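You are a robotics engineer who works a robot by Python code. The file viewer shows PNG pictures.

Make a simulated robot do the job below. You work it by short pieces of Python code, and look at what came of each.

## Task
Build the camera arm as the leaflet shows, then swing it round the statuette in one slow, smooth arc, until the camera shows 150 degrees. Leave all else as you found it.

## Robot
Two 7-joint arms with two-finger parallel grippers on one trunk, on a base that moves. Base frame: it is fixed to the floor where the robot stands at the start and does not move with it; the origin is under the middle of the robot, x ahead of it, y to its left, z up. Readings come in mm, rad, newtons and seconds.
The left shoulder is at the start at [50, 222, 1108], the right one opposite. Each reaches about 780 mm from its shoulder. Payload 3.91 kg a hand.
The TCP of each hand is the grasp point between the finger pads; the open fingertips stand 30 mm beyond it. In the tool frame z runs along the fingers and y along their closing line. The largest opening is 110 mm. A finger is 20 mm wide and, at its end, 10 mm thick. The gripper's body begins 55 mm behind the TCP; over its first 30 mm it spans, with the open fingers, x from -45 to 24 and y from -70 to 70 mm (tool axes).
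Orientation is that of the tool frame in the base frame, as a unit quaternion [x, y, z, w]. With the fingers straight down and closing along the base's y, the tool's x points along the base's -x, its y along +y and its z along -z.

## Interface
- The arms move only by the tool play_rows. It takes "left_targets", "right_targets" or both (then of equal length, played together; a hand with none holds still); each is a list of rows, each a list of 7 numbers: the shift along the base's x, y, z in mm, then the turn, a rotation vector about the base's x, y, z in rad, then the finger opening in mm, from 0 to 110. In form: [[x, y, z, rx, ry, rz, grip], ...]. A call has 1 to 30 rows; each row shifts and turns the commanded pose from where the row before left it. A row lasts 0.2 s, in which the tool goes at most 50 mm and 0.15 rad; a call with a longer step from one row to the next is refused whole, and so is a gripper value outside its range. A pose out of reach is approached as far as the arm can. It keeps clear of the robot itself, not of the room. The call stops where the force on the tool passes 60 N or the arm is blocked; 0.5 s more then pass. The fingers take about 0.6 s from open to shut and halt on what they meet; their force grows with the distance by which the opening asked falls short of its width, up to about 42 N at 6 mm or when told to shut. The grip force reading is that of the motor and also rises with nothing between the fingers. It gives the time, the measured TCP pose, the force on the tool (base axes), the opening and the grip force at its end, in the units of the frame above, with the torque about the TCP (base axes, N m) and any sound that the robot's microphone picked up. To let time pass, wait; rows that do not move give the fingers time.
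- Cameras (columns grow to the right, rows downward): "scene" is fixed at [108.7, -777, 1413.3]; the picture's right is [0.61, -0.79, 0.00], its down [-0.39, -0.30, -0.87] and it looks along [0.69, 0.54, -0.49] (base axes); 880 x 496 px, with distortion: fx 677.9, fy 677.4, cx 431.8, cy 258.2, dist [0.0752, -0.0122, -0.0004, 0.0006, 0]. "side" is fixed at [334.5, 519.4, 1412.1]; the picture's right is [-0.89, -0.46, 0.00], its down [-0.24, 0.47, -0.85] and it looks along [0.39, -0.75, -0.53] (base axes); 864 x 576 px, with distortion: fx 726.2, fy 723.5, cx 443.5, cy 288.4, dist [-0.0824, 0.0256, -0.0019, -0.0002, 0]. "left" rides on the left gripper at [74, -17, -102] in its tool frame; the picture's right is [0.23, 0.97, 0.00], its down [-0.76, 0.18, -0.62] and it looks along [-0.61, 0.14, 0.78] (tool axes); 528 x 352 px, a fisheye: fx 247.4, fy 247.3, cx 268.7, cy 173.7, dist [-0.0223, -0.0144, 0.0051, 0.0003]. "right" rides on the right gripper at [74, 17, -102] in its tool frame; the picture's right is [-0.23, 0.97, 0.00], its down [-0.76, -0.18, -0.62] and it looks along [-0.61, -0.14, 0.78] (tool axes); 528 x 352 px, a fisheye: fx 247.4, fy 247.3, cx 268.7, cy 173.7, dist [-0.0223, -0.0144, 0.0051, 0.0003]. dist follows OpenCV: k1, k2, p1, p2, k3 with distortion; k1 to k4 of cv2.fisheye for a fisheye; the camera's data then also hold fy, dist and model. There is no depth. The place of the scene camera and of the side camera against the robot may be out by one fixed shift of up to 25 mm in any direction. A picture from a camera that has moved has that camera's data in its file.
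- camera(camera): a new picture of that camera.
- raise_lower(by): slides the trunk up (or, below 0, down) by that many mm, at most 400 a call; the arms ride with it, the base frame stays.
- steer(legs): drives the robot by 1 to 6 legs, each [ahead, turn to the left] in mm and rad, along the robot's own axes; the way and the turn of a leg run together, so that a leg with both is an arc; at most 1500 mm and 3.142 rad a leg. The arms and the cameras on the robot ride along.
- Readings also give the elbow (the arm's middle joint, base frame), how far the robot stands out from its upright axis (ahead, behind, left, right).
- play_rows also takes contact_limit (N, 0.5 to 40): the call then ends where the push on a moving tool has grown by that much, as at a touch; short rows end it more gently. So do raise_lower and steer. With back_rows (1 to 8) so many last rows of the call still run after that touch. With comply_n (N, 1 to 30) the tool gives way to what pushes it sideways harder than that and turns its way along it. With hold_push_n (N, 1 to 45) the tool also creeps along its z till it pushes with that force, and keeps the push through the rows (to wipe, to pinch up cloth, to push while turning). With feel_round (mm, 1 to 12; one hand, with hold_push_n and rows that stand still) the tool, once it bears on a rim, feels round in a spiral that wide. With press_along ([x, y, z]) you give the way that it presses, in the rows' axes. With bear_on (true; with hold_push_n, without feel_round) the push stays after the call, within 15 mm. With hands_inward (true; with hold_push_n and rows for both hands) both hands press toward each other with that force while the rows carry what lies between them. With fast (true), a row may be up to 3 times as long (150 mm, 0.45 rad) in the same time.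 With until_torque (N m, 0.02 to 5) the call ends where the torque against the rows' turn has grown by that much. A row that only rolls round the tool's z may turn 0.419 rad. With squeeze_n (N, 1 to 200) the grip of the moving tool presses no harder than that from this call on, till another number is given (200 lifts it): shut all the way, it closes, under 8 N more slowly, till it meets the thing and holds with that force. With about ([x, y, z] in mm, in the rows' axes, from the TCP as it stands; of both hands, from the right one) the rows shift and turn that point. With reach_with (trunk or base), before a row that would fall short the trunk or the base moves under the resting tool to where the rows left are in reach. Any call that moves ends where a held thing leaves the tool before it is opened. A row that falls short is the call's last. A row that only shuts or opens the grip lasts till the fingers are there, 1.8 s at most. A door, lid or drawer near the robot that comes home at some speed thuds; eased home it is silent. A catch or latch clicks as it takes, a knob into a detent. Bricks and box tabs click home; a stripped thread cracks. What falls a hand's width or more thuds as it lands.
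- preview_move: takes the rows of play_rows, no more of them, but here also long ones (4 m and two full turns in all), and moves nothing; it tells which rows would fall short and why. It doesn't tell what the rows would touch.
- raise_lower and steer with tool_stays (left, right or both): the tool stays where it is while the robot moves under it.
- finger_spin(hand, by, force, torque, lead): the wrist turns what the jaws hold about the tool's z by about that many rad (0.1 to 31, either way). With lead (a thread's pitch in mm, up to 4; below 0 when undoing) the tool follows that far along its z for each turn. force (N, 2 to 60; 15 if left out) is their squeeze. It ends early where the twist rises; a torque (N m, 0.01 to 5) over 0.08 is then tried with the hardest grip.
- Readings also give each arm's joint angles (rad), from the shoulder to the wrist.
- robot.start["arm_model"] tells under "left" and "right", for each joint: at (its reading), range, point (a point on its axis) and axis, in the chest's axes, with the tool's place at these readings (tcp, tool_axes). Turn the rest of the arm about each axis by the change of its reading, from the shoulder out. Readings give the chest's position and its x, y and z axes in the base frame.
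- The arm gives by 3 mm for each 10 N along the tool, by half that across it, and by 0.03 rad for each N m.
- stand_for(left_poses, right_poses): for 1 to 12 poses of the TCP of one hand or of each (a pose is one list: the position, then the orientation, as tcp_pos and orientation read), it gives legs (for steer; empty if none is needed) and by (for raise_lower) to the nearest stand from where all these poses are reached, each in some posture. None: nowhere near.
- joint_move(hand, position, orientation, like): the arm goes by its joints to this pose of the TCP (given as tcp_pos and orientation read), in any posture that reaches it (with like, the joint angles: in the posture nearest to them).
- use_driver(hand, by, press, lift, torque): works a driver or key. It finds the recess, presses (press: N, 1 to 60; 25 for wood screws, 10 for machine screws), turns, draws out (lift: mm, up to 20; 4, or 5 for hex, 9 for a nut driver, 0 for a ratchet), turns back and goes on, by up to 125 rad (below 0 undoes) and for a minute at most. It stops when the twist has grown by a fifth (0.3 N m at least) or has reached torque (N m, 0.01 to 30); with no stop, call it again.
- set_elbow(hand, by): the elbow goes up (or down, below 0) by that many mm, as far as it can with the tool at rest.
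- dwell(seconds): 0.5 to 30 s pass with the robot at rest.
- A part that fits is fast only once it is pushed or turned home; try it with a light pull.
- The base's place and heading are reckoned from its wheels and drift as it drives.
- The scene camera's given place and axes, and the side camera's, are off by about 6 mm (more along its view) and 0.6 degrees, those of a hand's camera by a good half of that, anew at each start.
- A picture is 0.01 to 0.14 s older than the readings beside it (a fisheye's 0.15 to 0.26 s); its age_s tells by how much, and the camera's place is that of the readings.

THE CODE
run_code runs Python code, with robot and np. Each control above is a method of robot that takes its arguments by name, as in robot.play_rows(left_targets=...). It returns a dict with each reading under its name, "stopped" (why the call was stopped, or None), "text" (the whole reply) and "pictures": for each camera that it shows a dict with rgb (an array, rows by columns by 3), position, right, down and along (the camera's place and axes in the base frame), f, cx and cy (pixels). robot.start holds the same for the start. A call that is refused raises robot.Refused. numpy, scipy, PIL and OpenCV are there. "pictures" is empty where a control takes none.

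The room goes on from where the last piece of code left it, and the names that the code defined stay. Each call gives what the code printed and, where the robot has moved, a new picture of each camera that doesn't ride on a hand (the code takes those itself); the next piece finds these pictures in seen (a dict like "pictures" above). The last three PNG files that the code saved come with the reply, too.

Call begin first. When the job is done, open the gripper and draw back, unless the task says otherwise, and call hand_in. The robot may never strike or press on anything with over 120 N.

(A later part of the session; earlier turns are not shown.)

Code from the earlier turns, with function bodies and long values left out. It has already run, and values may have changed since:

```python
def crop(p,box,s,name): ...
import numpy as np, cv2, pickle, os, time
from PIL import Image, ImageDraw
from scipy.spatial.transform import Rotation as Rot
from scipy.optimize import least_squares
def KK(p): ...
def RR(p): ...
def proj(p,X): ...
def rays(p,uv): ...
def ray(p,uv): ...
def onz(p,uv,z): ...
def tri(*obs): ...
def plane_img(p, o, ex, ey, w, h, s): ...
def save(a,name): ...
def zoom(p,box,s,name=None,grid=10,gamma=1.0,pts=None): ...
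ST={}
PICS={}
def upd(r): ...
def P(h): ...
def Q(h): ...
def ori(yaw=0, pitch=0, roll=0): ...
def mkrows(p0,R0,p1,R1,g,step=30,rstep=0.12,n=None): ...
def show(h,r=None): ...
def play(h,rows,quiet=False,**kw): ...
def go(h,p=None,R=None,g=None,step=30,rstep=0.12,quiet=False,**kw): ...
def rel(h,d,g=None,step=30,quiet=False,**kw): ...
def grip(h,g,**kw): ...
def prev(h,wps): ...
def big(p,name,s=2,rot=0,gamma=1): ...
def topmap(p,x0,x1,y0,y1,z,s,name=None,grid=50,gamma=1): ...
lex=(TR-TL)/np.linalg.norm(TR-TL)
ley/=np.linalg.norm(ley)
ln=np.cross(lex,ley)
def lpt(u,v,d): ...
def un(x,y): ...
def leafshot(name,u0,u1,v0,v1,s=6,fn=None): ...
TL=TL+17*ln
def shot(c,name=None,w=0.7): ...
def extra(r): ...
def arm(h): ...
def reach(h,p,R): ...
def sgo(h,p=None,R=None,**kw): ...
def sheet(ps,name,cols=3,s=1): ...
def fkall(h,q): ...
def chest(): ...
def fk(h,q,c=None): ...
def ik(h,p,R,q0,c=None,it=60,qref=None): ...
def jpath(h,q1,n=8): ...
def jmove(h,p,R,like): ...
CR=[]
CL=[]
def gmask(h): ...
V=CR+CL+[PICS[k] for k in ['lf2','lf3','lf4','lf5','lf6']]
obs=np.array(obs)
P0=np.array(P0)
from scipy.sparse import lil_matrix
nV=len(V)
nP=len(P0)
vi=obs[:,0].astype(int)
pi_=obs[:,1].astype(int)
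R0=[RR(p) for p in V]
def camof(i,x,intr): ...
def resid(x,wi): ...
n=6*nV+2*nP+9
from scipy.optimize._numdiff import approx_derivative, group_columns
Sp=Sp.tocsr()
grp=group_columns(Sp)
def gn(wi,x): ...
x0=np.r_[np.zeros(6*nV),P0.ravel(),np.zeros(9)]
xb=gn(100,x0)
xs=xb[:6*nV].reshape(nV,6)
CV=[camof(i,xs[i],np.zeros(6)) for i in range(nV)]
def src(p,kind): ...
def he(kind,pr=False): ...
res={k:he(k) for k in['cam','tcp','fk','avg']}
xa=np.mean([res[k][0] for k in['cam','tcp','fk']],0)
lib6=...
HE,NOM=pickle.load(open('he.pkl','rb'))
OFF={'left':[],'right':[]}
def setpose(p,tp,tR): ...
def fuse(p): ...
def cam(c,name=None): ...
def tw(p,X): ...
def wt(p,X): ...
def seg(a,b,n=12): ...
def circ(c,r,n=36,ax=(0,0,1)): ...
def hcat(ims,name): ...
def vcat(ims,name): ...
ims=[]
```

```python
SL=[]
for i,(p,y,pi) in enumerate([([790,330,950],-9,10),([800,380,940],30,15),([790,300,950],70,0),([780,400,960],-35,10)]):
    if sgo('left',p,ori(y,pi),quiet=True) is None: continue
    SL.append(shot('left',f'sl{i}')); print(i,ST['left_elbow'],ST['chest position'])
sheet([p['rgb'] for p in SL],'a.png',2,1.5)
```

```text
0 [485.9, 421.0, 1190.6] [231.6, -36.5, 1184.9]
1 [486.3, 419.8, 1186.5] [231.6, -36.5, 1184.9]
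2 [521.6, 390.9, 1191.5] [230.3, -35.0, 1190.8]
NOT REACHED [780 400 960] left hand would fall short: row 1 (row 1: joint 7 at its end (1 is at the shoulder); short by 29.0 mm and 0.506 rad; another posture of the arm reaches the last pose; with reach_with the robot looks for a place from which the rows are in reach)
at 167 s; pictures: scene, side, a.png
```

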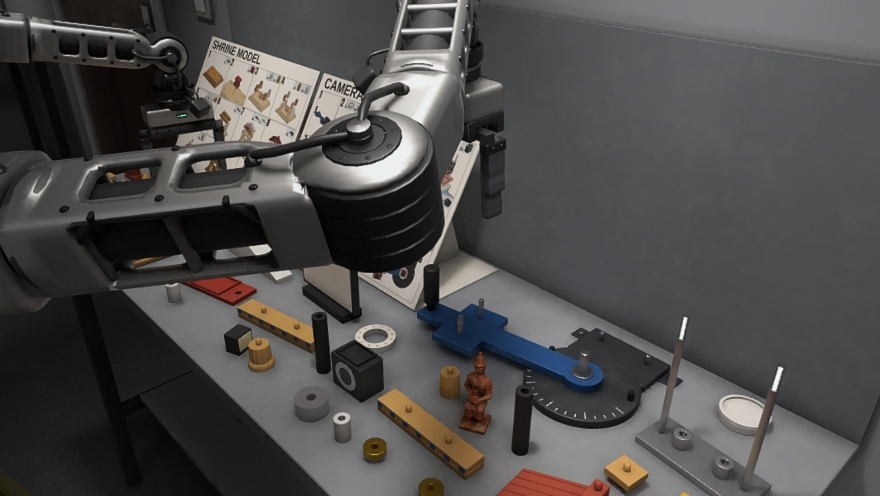

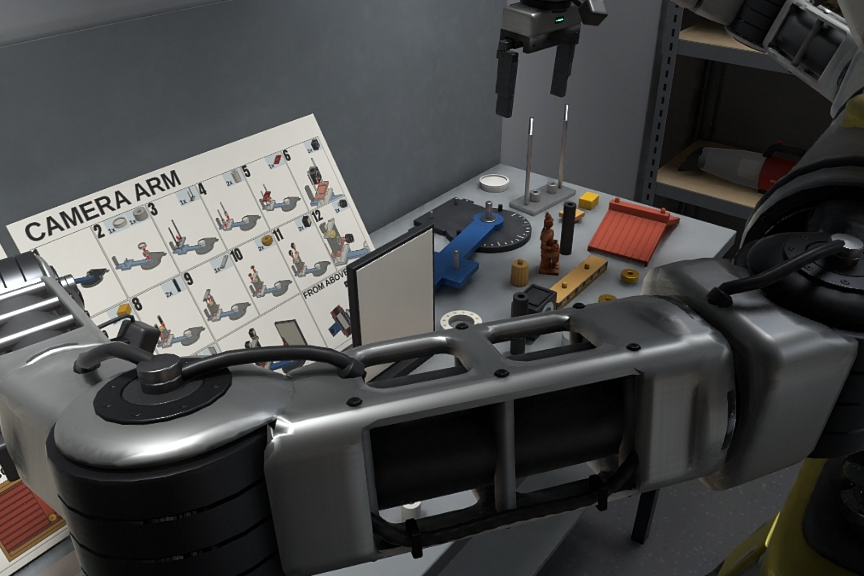

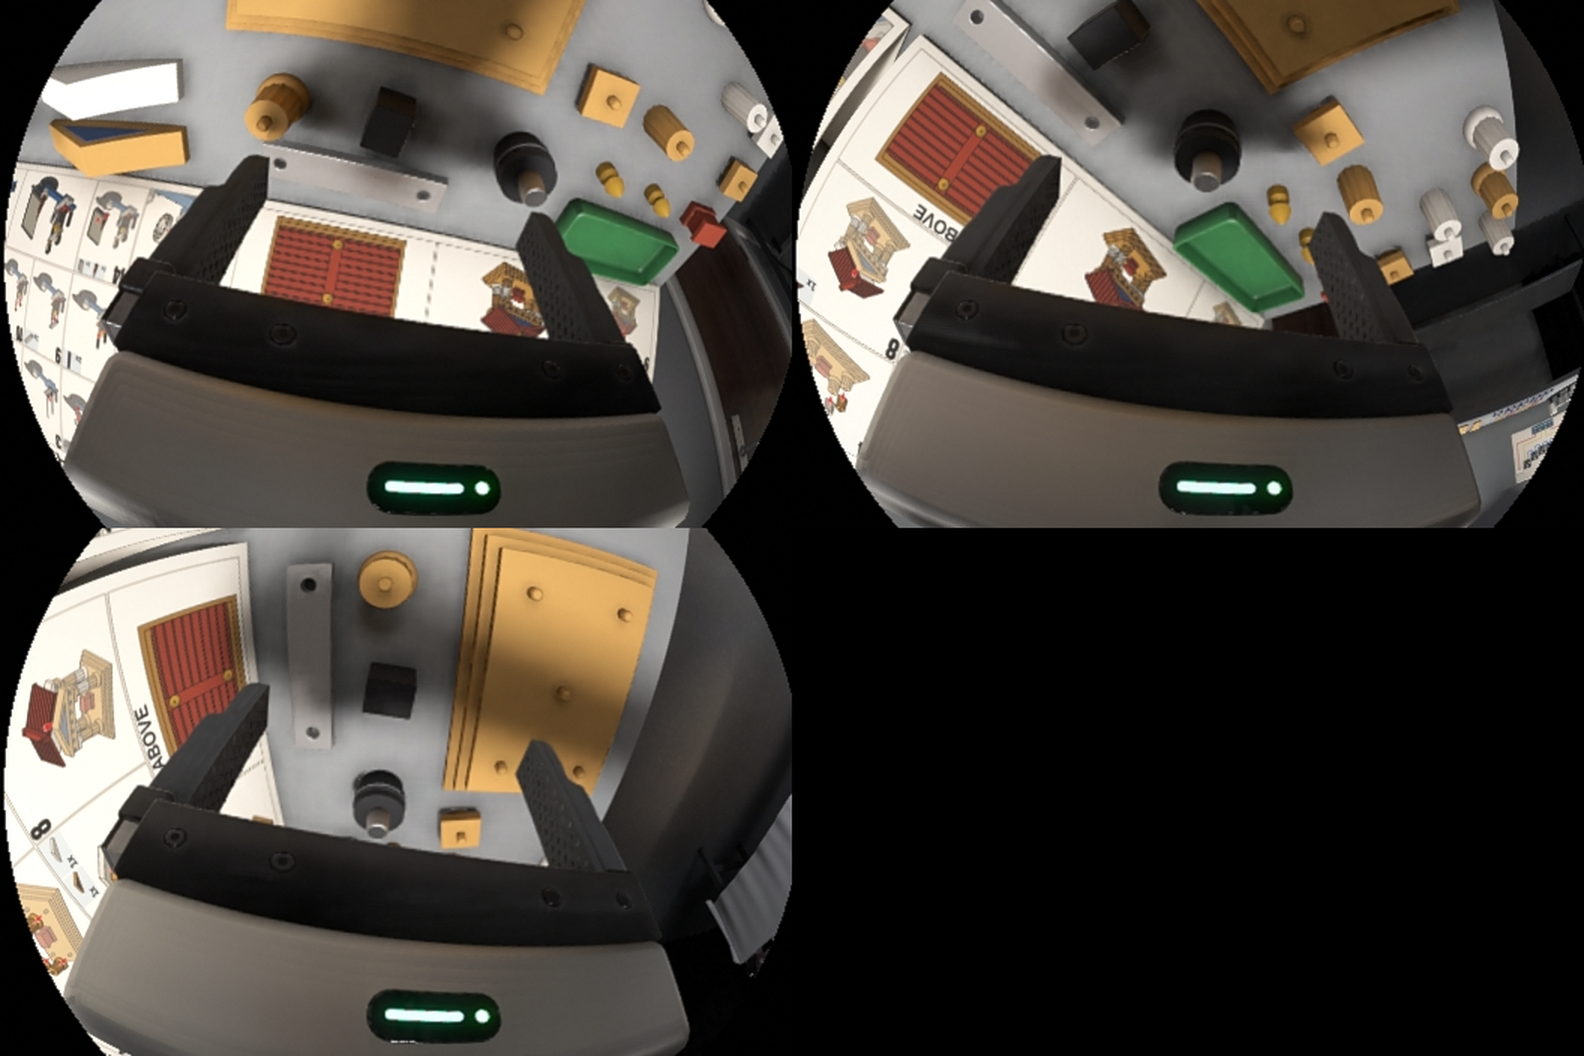

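```python
lib7=r'''
from scipy.ndimage import map_coordinates
def m_circ(c,r,n=40,ax=(0,0,1),a0=0,a1=360):
    ax=np.array(ax,float); ax/=np.linalg.norm(ax)
    u=np.array([1.,0,0]) if abs(ax[2])>.9 else np.cross([0,0,1.],ax); u=u-ax*(u@ax); u/=np.linalg.norm(u); v=np.cross(ax,u)
    t=np.radians(a0+(a1-a0)*(np.arange(n)+.5)/n); X=np.array(c,float)+r*(np.outer(np.cos(t),u)+np.outer(np.sin(t),v)); T=-np.outer(np.sin(t),u)+np.outer(np.cos(t),v)
    return np.c_[X,T]
def m_seg(a,b,n=10,e=0.08):
    a=np.array(a,float);b=np.array(b,float); t=np.linspace(e,1-e,n); d=(b-a)/np.linalg.norm(b-a); return np.c_[a+np.outer(t,b-a),np.tile(d,(n,1))]
def ud(yaw): a=np.radians(yaw); return np.array([np.cos(a),np.sin(a),0]),np.array([-np.sin(a),np.cos(a),0])
def m_rect(c,yaw,l,w,n=10):
    u,v=ud(yaw); c=np.array(c,float); k=[c+u*l/2*a+v*w/2*b for a,b in((1,1),(-1,1),(-1,-1),(1,-1))]
    return np.concatenate([m_seg(k[i],k[(i+1)%4],n) for i in range(4)])
def m_sil(p,c,r,l0,l1,n=8,ax=(0,0,1)):
    ax=np.array(ax,float); ax/=np.linalg.norm(ax); c=np.array(c,float); d=p['position']-c; d=d-ax*(d@ax); D=np.linalg.norm(d); d/=D; s=np.cross(ax,d); k=min(r/D,.99)
    return np.concatenate([m_seg(c+r*(d*k+sg*s*np.sqrt(1-k*k))+ax*l0,c+r*(d*k+sg*s*np.sqrt(1-k*k))+ax*l1,n) for sg in(1,-1)])
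def fimg(p):
    if 'fl' not in p: p['fl']=cv2.GaussianBlur((p['rgb']/255.)**0.8*255,(0,0),0.5)
    return p['fl']
def hmask(p):
    if p['cam'] not in('left','right'): return np.ones(p['rgb'].shape[:2],np.uint8)*255
    if 'mask' in p: return p['mask']
    m=np.zeros((352,528),np.uint8); cv2.circle(m,(267,175),252,255,-1); g=p['gap']/2
    def hull(pts): cv2.fillConvexPoly(m,cv2.convexHull(np.round(proj(p,tw(p,pts))).astype(np.int32)),0)
    for s in(1,-1):
        for z0,z1,t in((31,10,12),(10,-10,13),(0,-30,19),(-30,-60,21)):
            hull([[x,s*y,z] for x in(-11,11) for y in(g,g+t) for z in(z0,z1)])
    b=proj(p,tw(p,seg([21,-75,-54],[21,75,-54],30))); b=b[np.argsort(b[:,0])]
    cv2.fillPoly(m,[np.round(np.r_[b,[[528,352],[0,352]]]).astype(np.int32)],0)
    p['mask']=m; return m
def efit(views,model,x0,free=None,srch=(4,2.5,1.5,1.5),thr=4,quiet=False,mask=True):
    x=np.array(x0,float); free=list(range(len(x))) if free is None else free
    for S in srch:
        tg=[]
        for p in views:
            M=model(x,p); uv=proj(p,M[:,:3]); t=proj(p,M[:,:3]+.05*M[:,3:])-uv; t/=np.linalg.norm(t,axis=1)[:,None]; n=np.c_[-t[:,1],t[:,0]]
            o=np.arange(-S-.5,S+.51,.125); q=uv[:,None]+o[None,:,None]*n[:,None]; F=fimg(p)
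            I=np.stack([map_coordinates(F[...,k],[q[...,1],q[...,0]],order=3 if False else 1,mode='nearest') for k in range(3)],-1)
            G=np.linalg.norm(I[:,8:]-I[:,:-8],axis=-1); oo=o[4:-4]; k=(G*np.exp(-.5*(oo/(1.2*S))**2)).argmax(1); g=G[np.arange(len(k)),k]
            W=np.maximum(G-.6*g[:,None],0)*(np.abs(oo[None]-oo[k][:,None])<1.3); d=(W*oo).sum(1)/(W.sum(1)+1e-9)
            H,Wd=F.shape[:2]; ok=(g>thr)&(k>0)&(k<len(oo)-1)&(uv[:,0]>2)&(uv[:,1]>2)&(uv[:,0]<Wd-3)&(uv[:,1]<H-3)
            if mask: ok&=hmask(p)[np.clip(uv[:,1].round().astype(int),0,H-1),np.clip(uv[:,0].round().astype(int),0,Wd-1)]>0
            tg.append((uv+d[:,None]*n,n,ok*np.sqrt(np.minimum(g,40)/40)))
        xs=x.copy()
        def f(y):
            z=xs.copy(); z[free]=y
            return np.r_[np.concatenate([((proj(p,model(z,p)[:,:3])-e)*n).sum(1)*w for p,(e,n,w) in zip(views,tg)]),(y-xs[free])*0.02]
        r=least_squares(f,x[free],loss='cauchy',f_scale=max(.25,S/5)); x[free]=r.x
    w=np.concatenate([t[2] for t in tg]); e=r.fun[:len(w)][w>0]/w[w>0]
    if not quiet: print('fit',x,'n',int((w>0).sum()),'/',len(w),'mad %.2f'%(np.median(np.abs(e))*1.48 if len(e) else -1))
    return x
def over(views,model,x,name=None,size=420,pad=12,gamma=.7,cols=4):
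    ims=[]
    for p in views:
        uv=proj(p,model(x,p)[:,:3]); c=(uv.min(0)+uv.max(0))/2; h=int((uv.max(0)-uv.min(0)).max()/2+pad); c=c.round()
        ims.append(zoom(p,[c[0]-h,c[1]-h,c[0]+h,c[1]+h],size/(2*h),pts=uv,gamma=gamma,grid=10 if h<50 else 20))
    return vcat([hcat(ims[i:i+cols],None) for i in range(0,len(ims),cols)],name)
def look(views,X,half=30,name=None,size=420,gamma=.7,cols=4):
    ims=[]
    for p in views:
        c=proj(p,X)[0].round(); h=int(half*p['f']/np.linalg.norm(np.array(X)-p['position']))
        ims.append(zoom(p,[c[0]-h,c[1]-h,c[0]+h,c[1]+h],size/(2*h),gamma=gamma,grid=10 if h<50 else 20))
    return vcat([hcat(ims[i:i+cols],None) for i in range(0,len(ims),cols)],name)
'''
open('lib7.py','w').write(lib7); exec(lib7)
def sh(i,x,y,s=1.5): return (x/s-528*(i%2)-.17,y/s-352*(i//2)-.17)
for n,a in [('hole1',[(280,163),(977,17),(308,584)]),('hole2',[(424,194),(1091,123),(313,733)]),('stub',[(535,197),(1207,181),(379,829)]),('base corner',[(542,95),(1271,94),(443,790)])]:
    print(n,tri(*[(SL[i],sh(i,*a[i])) for i in range(3)]))
vcat([look(SL,[795,340,835],35,size=500),look(SL,[815,440,845],40,size=500)],'a.png')
```

```text
hole1 (array([840.52, 241.48, 828.36]), [0.4, 0.8, 0.5])
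hole2 (array([860.12, 344.22, 829.73]), [0.8, 0.8, 0.1])
stub (array([820.97, 406.51, 868.73]), [0.6, 0.6, 1.1])
base corner (array([772.01, 408.27, 828.25]), [0.5, 0.5, 0.3])
at 167 s; pictures: a.png
```

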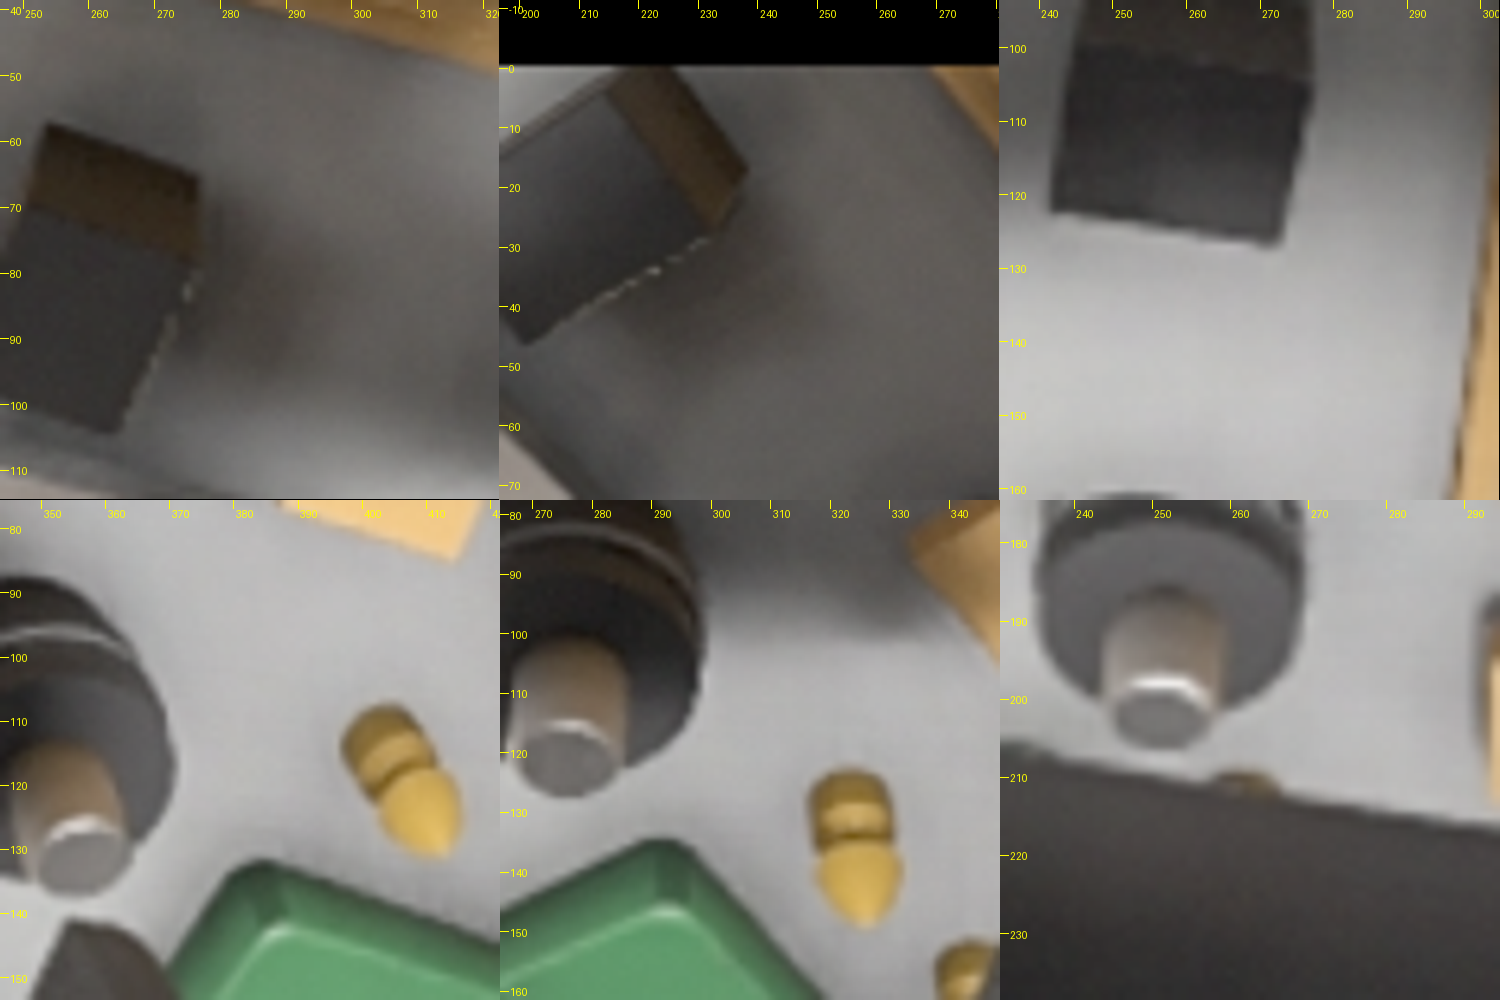

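```python
def m_bar(x,p):
    c=x[:3]; u,v=ud(x[3]); return np.concatenate([m_rect(c,x[3],x[4],x[5],14),m_circ(c+u*x[6]/2,x[7],16),m_circ(c-u*x[6]/2,x[7],16)])
xbar=efit(SL,m_bar,[850.3,292.8,829,79.2,130,26,104.5,4.5])
def m_box(x,p): return m_rect(x[:3],x[3],x[4],x[5],8)
c=tri((SL[0],(257,87)),(SL[1],(207,24)),(SL[2],(259.5,113)));print(c)
xl2=efit(SL,m_box,[*c[0],-12,28,22])
def m_lens(x,p):
    c=np.array([x[0],x[1],0]); return np.concatenate([m_circ(c+[0,0,x[2]],x[3],24),m_sil(p,c,x[4],x[5]+1,x[2]-2),m_circ(c+[0,0,x[5]],x[6],40)])
xle=efit(SL,m_lens,[821,406.5,868.7,6,7,852,17])
vcat([over(SL,m_bar,xbar,size=480),over(SL,m_box,xl2,size=480),over(SL,m_lens,xle,size=480)],'a.png')
```

```text
fit [850.42 292.73 829.03  78.59 131.26  27.97 104.36   4.56] n 236 / 264 mad 0.36
(array([800.22, 316.31, 848.86]), [0.2, 0.2, 0.3])
fit [800.81 316.32 849.48 -17.09  29.34  24.15] n 96 / 96 mad 0.37
fit [822.12 406.83 870.29   6.21   8.13 851.11  18.97] n 213 / 240 mad 0.24
at 167 s; pictures: a.png
```

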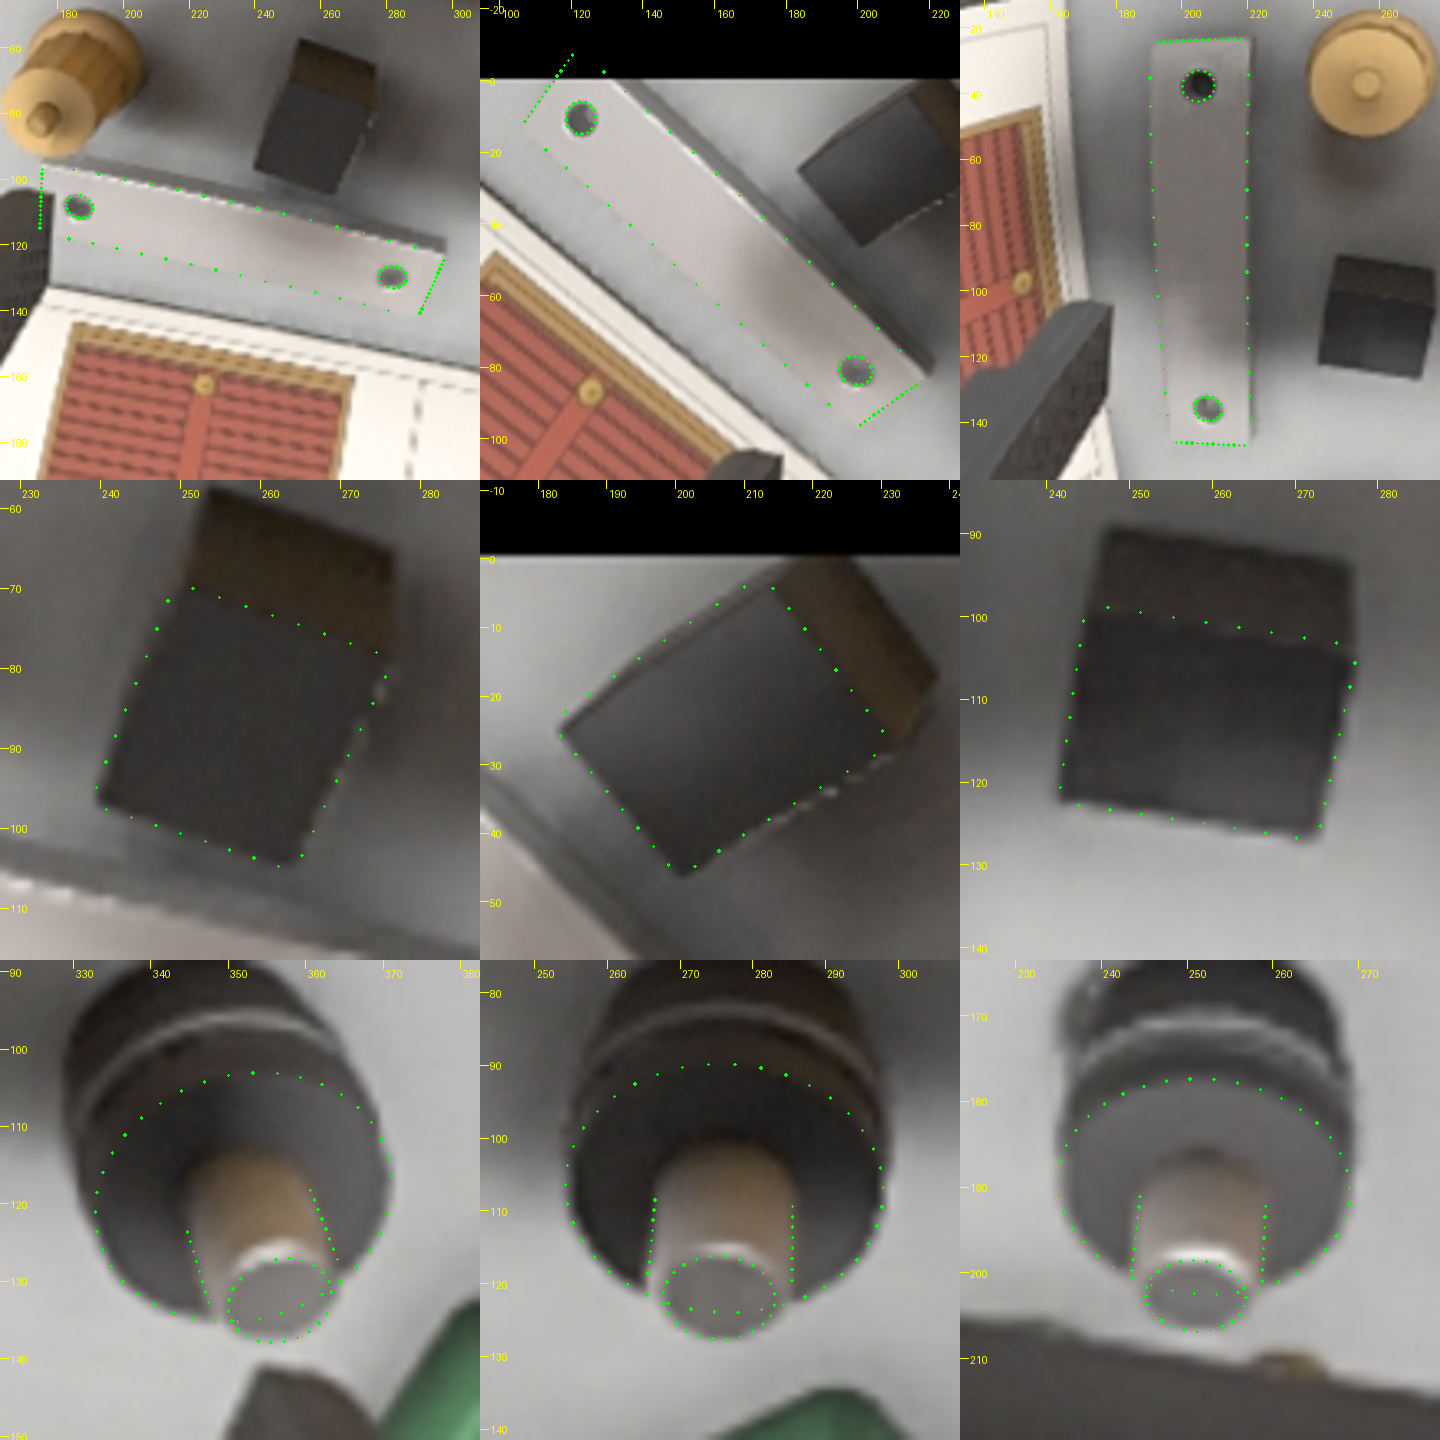

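```python
go('left',[720,200,1000],ori(20,5),quiet=True)
SM=[]
for i,(p,y,pi) in enumerate([([640,120,1000],-9,0),([630,60,950],40,0),([640,90,950],110,0),([620,120,1000],0,0)]):
    if sgo('left',p,ori(y,pi),quiet=True) is None: continue
    SM.append(shot('left',f'sm{i}')); print(i,ST['left_elbow'],ST['chest position'])
SR=[]
for i,(p,y,pi) in enumerate([([600,-330,1060],-9,0),([620,-520,1060],-30,0),([650,-560,1080],-60,5)]):
    if sgo('right',p,ori(y,pi),quiet=True) is None: continue
    SR.append(shot('right',f'sr{i}')); print(i,ST['right_elbow'],ST['chest position'])
topmap(SM[0],500,900,-200,300,822,2.4,'a.png')
topmap(SR[0],430,950,-650,-50,822,2.4,'b.png')
topmap(SR[1],400,950,-800,-200,822,2.4,'c.png')
```

```text
0 [525.8, 383.5, 1213.3] [231.6, -35.8, 1191.2]
1 [566.1, 337.3, 1194.6] [231.6, -35.8, 1191.2]
2 [550.0, 361.5, 1193.4] [230.5, -34.6, 1196.5]
3 [522.1, 391.4, 1214.0] [232.1, -36.1, 1201.9]
0 [392.6, -523.3, 1196.3] [231.1, -36.8, 1196.2]
1 [336.8, -547.8, 1188.4] [231.3, -36.8, 1193.0]
2 [364.4, -538.1, 1196.9] [231.3, -36.8, 1193.0]
at 189 s; pictures: scene, side, a.png, b.png, c.png
```

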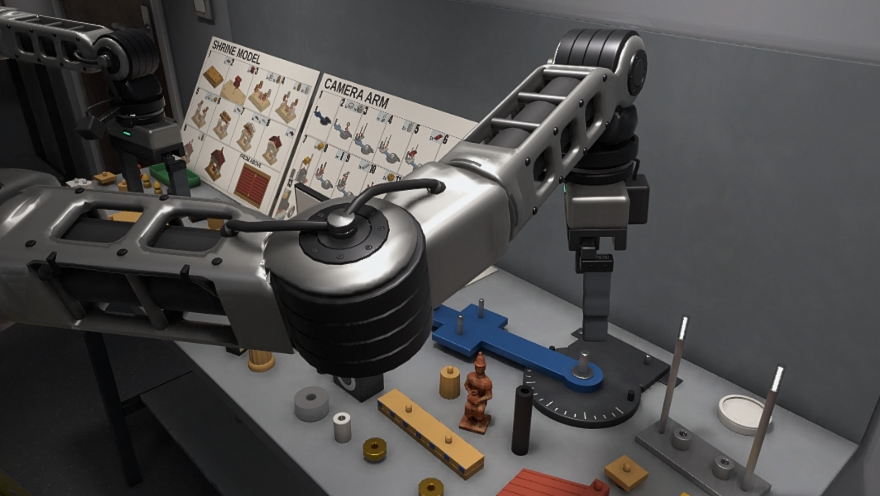

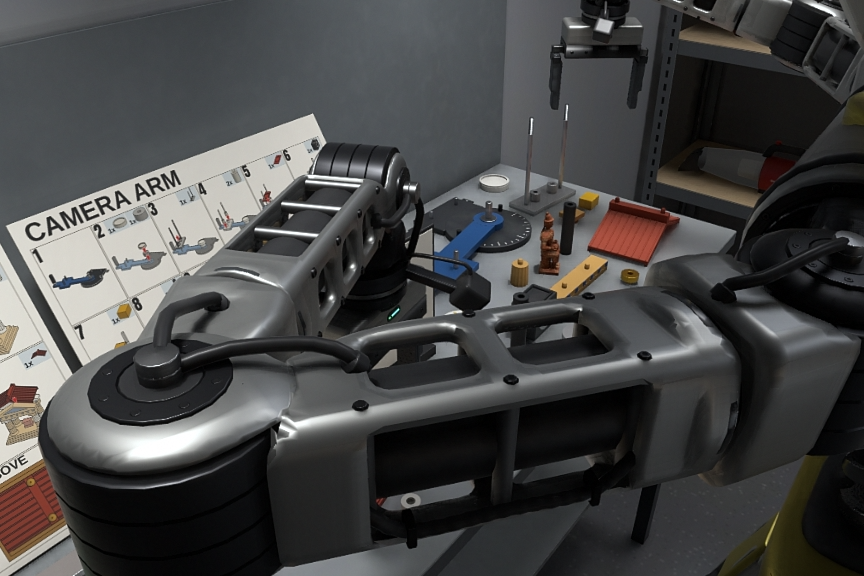

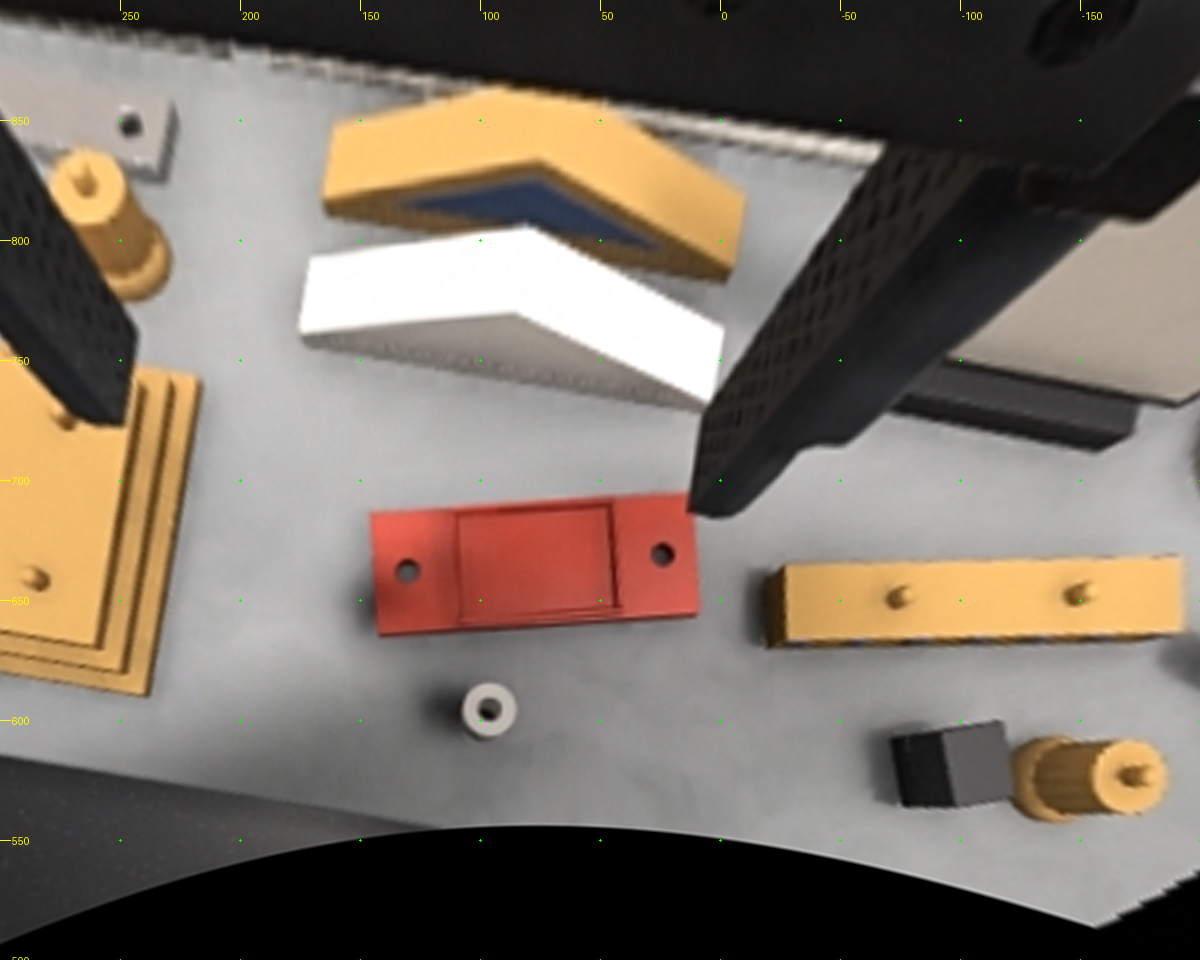

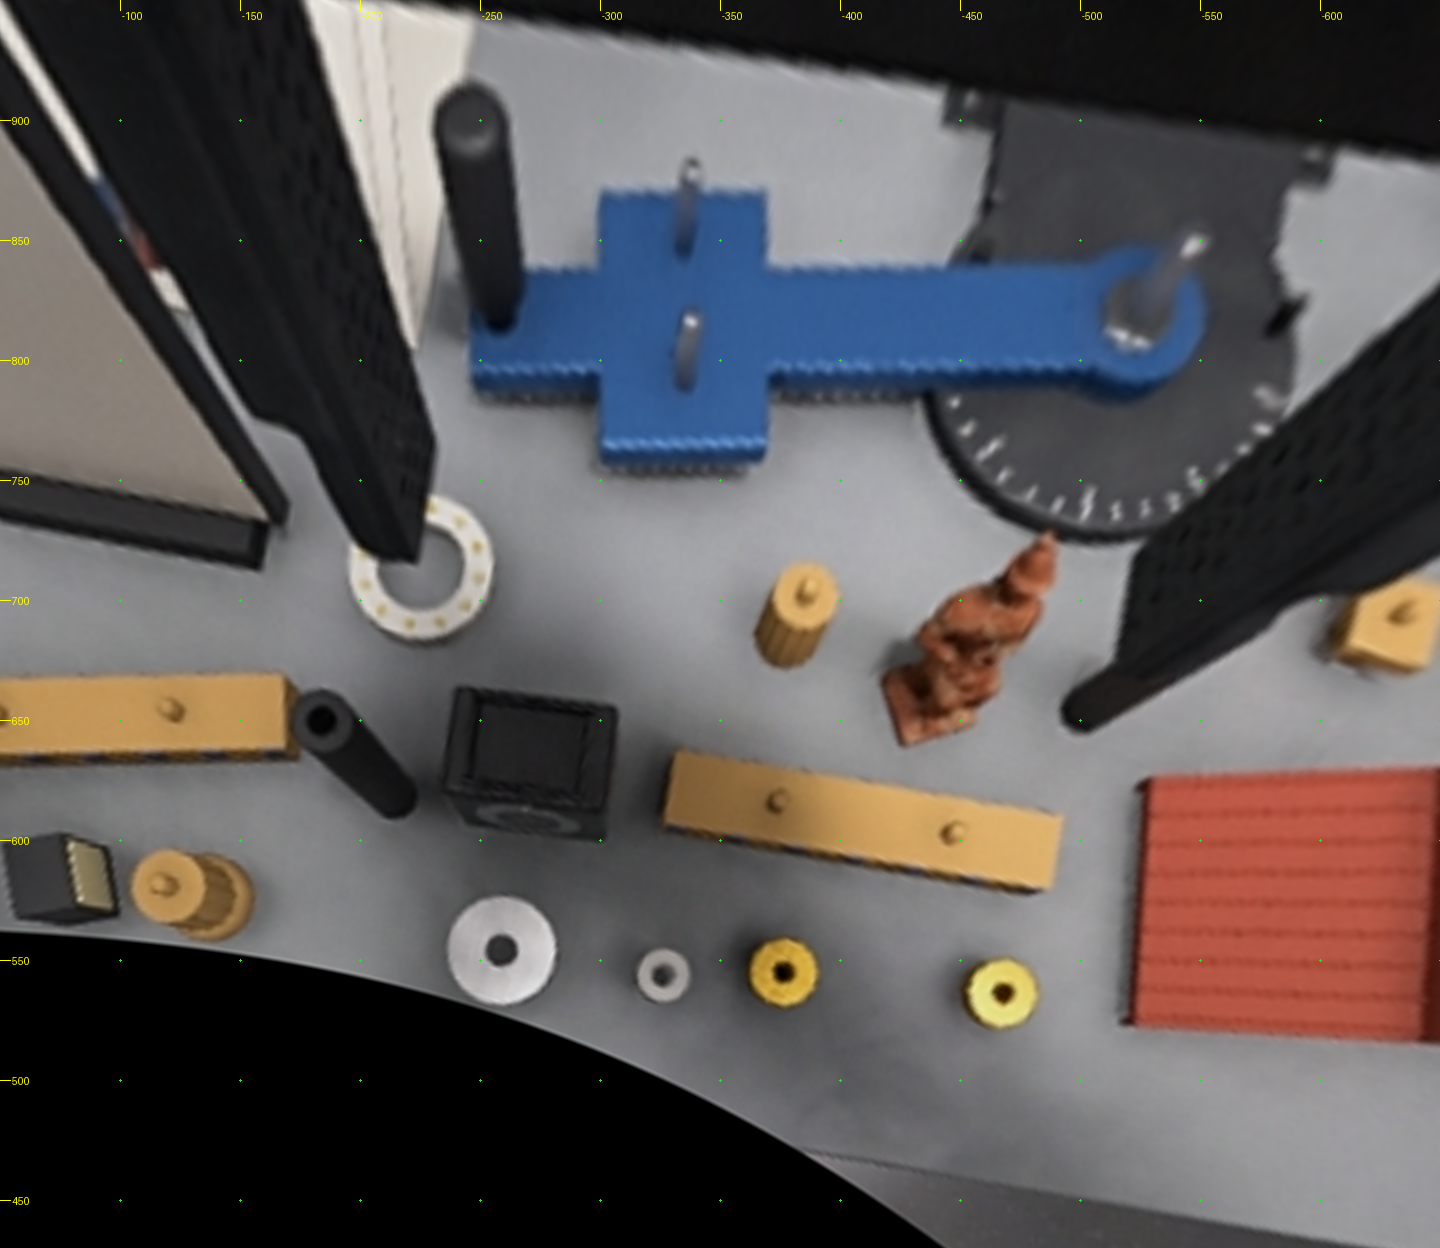

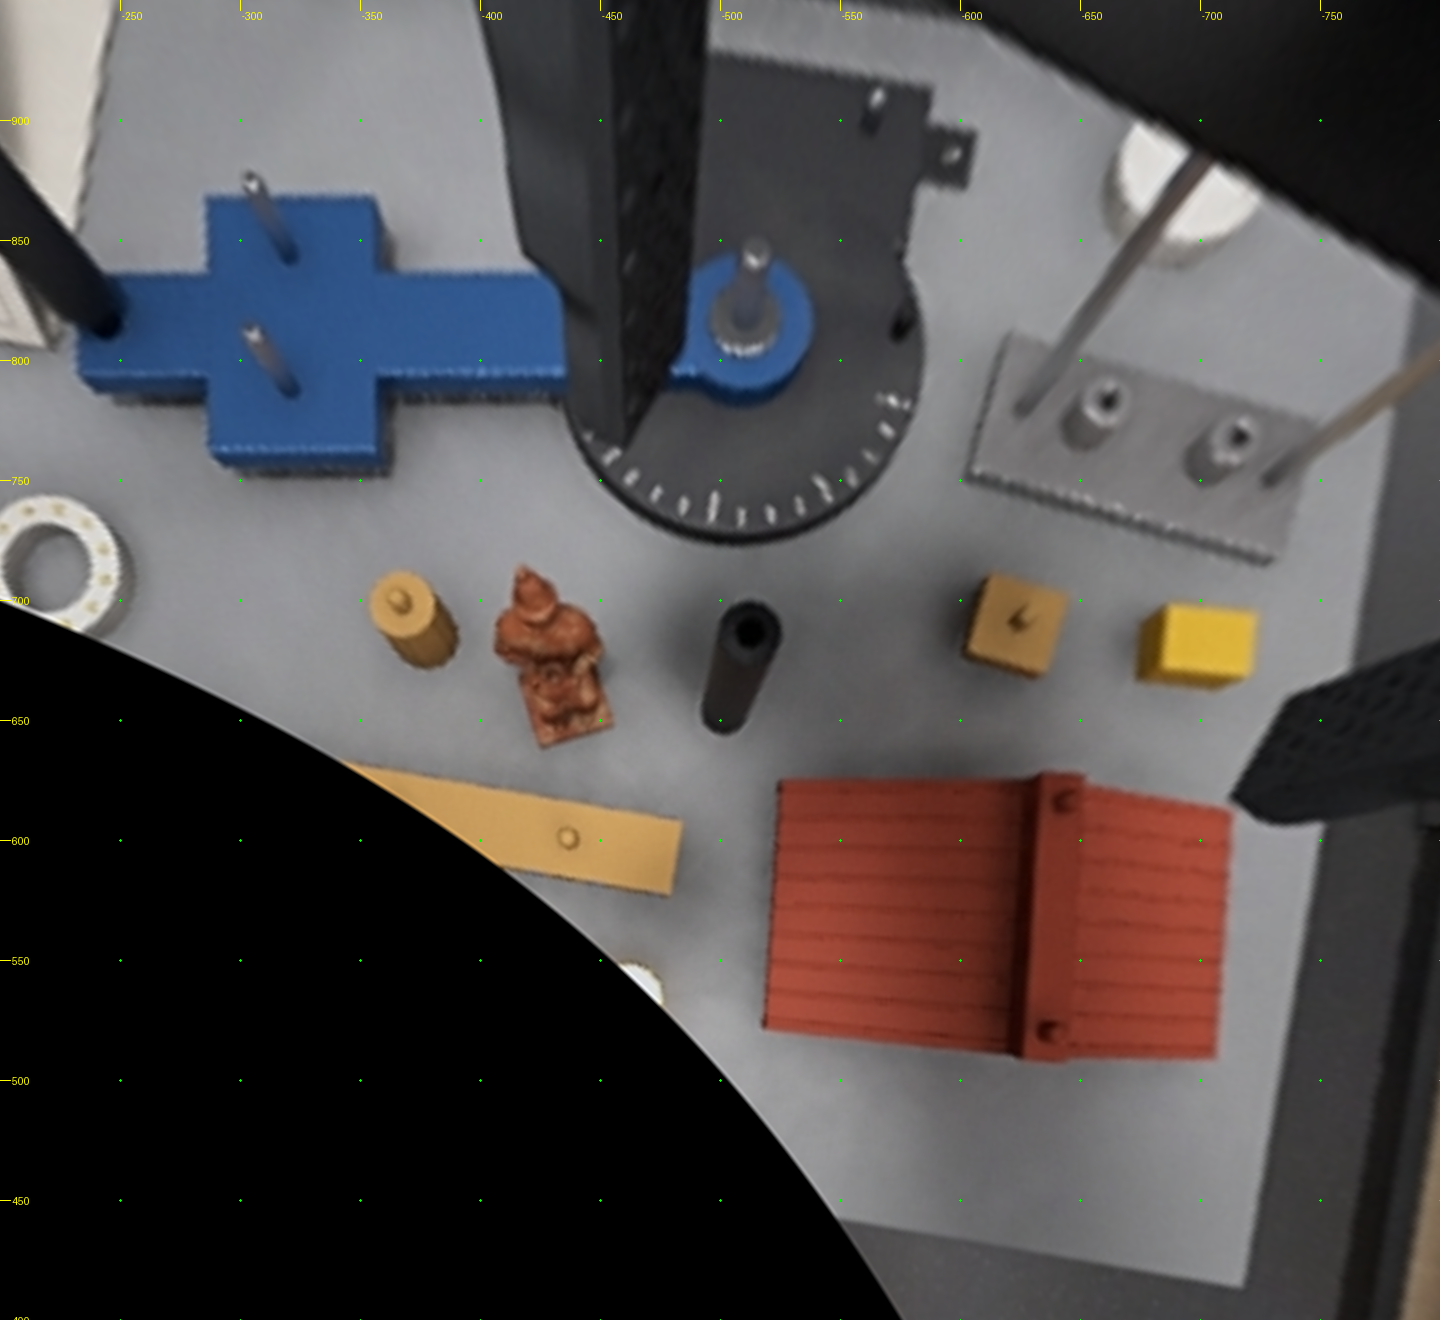

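```python
def tm(p,x0,x1,y0,y1,z,s,u,v): return (p,proj(p,[x1-v/s,y1-u/s,z])[0])
A_=lambda u,v: tm(SR[0],430,950,-650,-50,822,2.4,u,v)
B_=lambda u,v: tm(SR[1],400,950,-800,-200,822,2.4,u,v)
for n,a,b in [('pin far top',(692,163),(252,181)),('pin near top',(692,319),(252,331)),('pivot top',(1196,243),(756,252)),('cross corner',(767,189),(375,196)),('cross corner2',(600,190),(206,198)),('cross c3',(600,443),(208,451)),('column peg',(808,586),(398,598)),('beam corner',(1063,816),(683,821)),('beam peg',(957,832),(568,838)),('roof corner',(1145,778),(780,780)),('roof corner',(1132,1025),(766,1028)),('cap peg',(1410,607),(1021,618)),('statue top',(1050,533),(521,566)),('statue base',(903,745),(541,748)),('tick',(1089,503),(714,505))]:
    print(n,tri(A_(*a),B_(*b)))
look(SR,[570,-630,850],110,'a.png',size=500)
look(SR,[790,-510,850],110,'b.png',size=500)
```

```text
pin far top (array([ 822.79, -332.35,  878.35]), [0.4, 0.4])
pin near top (array([ 770.2 , -332.37,  877.67]), [0.4, 0.4])
pivot top (array([ 796.4 , -507.6 ,  878.58]), [0.8, 0.8])
cross corner (array([ 845.8 , -364.62,  846.98]), [0.2, 0.2])
cross corner2 (array([ 843.71, -300.19,  848.56]), [0.2, 0.2])
cross c3 (array([ 747.41, -300.2 ,  847.21]), [0.3, 0.3])
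column peg (array([ 685.66, -377.33,  859.63]), [0.4, 0.4])
beam corner (array([ 605.86, -483.87,  838.17]), [0.2, 0.2])
beam peg (array([ 598.18, -438.93,  844.8 ]), [0.1, 0.1])
roof corner (array([ 624.39, -524.28,  826.26]), [0.2, 0.2])
roof corner (array([ 522.64, -518.32,  827.34]), [0.4, 0.4])
cap peg (array([ 684.65, -614.93,  844.79]), [1.0, 1.0])
statue top (array([ 668.77, -432.84,  922.19]), [0.2, 0.2])
statue base (array([ 638.39, -425.57,  824.  ]), [0.5, 0.5])
tick (array([ 732.97, -496.55,  834.17]), [0.1, 0.1])
at 189 s; pictures: a.png, b.png
```

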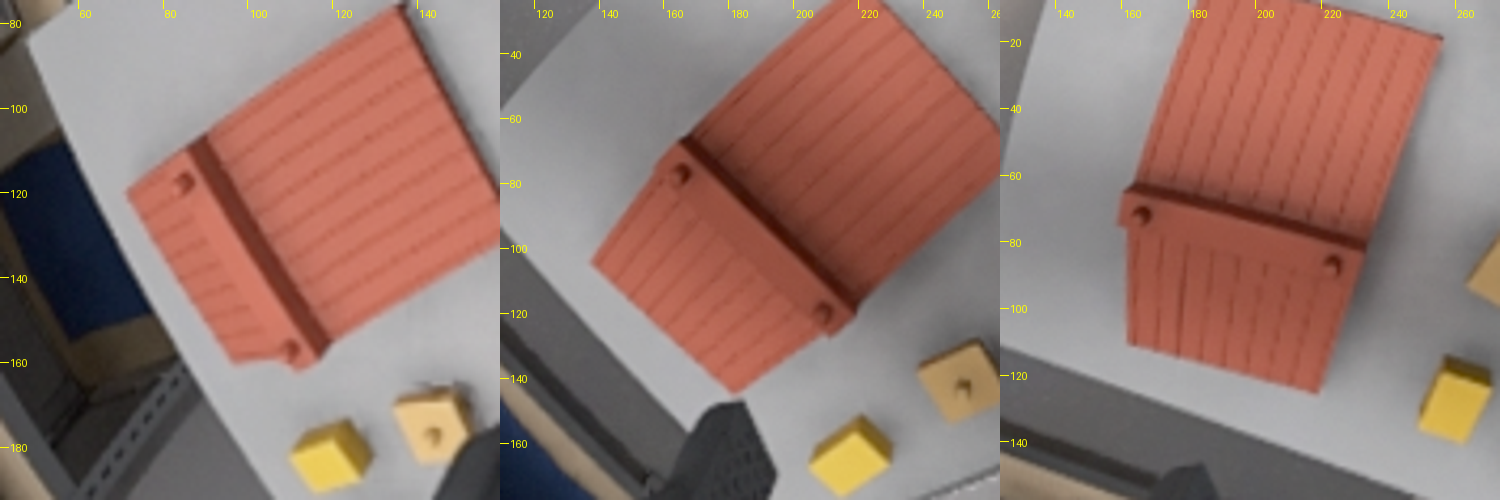

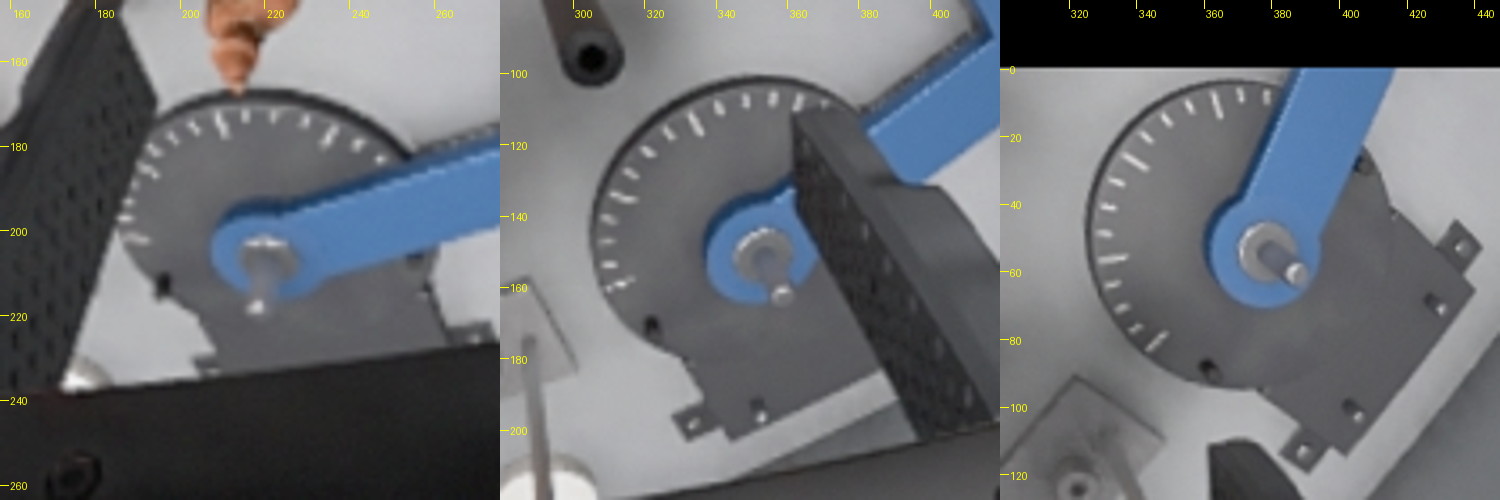

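```python
go('left',[660,200,1140],ori(0,0),quiet=True)
go('right',[590,-390,1140],ori(-20,0),quiet=True)
arm('left');arm('right')
r=upd(robot.steer(legs=[[0,-1.571],[189,0],[0,1.571]])); extra(r); print(r['stopped'],ST['robot x, y, heading'],ST['stands out'])
r=upd(robot.steer(legs=[[105,0]])); extra(r); print(r['stopped'],ST['robot x, y, heading'],ST['stands out'])
arm('left');arm('right');show('left');show('right')
```

```text
left q [1.864, 1.155, -1.463, 1.915, -1.325, 1.88, -2.173] elbow [489.2, 412.0, 1237.2] chest [231.4, -37.2, 1195.0] base [231.6, -36.4, -0.165]
right q [1.763, 1.065, -1.365, 1.827, -1.381, 1.901, -2.154] elbow [357.3, -537.4, 1230.9] chest [231.4, -37.2, 1195.0] base [231.6, -36.4, -0.165]
None [204.2, -221.3, -0.165] [458.0, 293.0, 550.0, 539.0]
   >> stops so far: 1
   >> stopped in leg 1: the robot was blocked (the scanner: something stands in the base's way); the commanded pose is now the measured one
stopped in leg 1: the robot was blocked (the scanner: something stands in the base's way); the commanded pose is now the measured one [295.0, -241.6, -0.166] [458.0, 293.0, 550.0, 539.0]
left q [1.861, 1.15, -1.461, 1.908, -1.321, 1.885, -2.175] elbow [551.2, 210.1, 1240.2] chest [292.8, -238.5, 1196.5] base [295.0, -241.6, -0.166]
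right q [1.761, 1.063, -1.361, 1.827, -1.379, 1.901, -2.15] elbow [420.5, -737.3, 1230.4] chest [292.8, -238.5, 1196.5] base [295.0, -241.6, -0.166]
left p [ 723.4   -3.1 1140.1] rpy [0.   0.46 0.  ] F [-0.2, -0.2, 0.5] T [-0.02, -0.01, 0.02] gap 110.2 gf 0.1 t 206.2 STOP stopped in leg 1: the robot was blocked (the scanner: something stands in the base's way); the commanded pose is now the measured one
right p [ 650.9 -591.9 1139.5] rpy [  0.29  -0.3  -20.04] F [0.1, 0.8, 0.5] T [0.02, -0.03, -0.04] gap 109.9 gf 0.0 t 206.2 STOP stopped in leg 1: the robot was blocked (the scanner: something stands in the base's way); the commanded pose is now the measured one
at 206 s; pictures: scene, side
```

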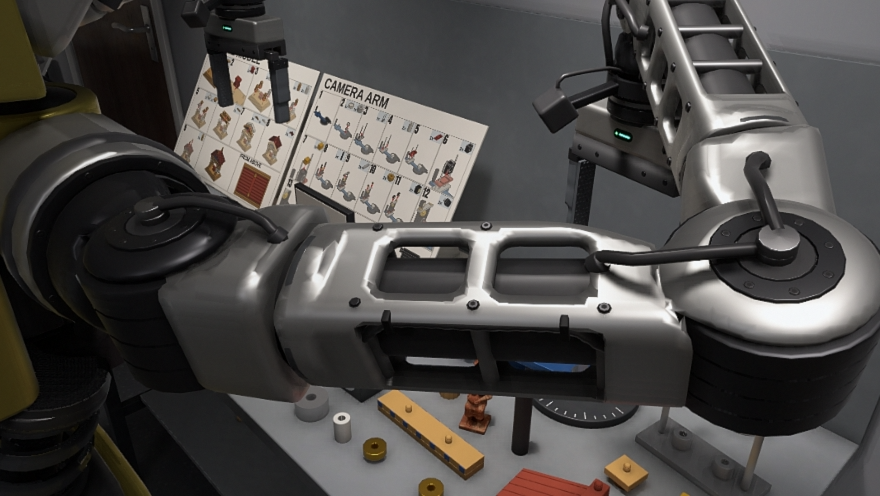

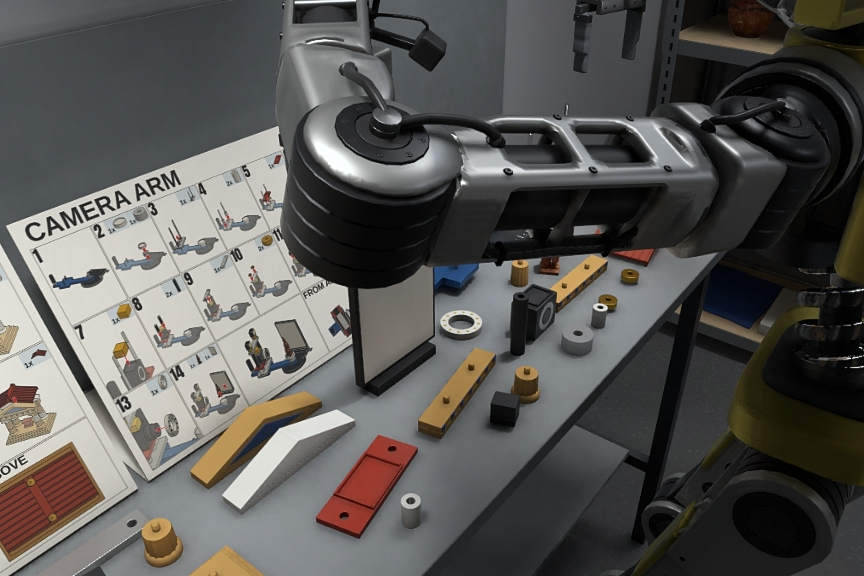

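```python
W=[]
for i,(p,y,pi) in enumerate([([780,-450,1000],-20,5),([790,-400,960],10,15),([760,-430,960],-80,0),([780,-400,970],-140,0),([790,-470,970],-60,10)]):
    if i==0: go('right',[700,-480,1100],ori(-20,0),quiet=True)
    if sgo('right',p,ori(y,pi),quiet=True) is None: continue
    W.append(shot('right',f'w{i}')); print(i,ST['right_elbow'],ST['chest position'])
sheet([p['rgb'] for p in W],'a.png',3,1)
```

```text
>> stops so far: 1
   >> stops so far: 1
0 [549.5, -638.2, 1190.6] [294.0, -238.1, 1192.1]
   >> stops so far: 1
1 [555.5, -627.1, 1169.8] [294.0, -238.1, 1192.1]
   >> stops so far: 1
2 [551.3, -633.7, 1156.4] [293.4, -238.4, 1187.7]
   >> stops so far: 1
3 [569.7, -601.1, 1163.8] [293.0, -239.0, 1185.5]
   >> stops so far: 1
4 [555.7, -631.0, 1176.8] [293.0, -239.0, 1185.5]
at 222 s; pictures: scene, side, a.png
```

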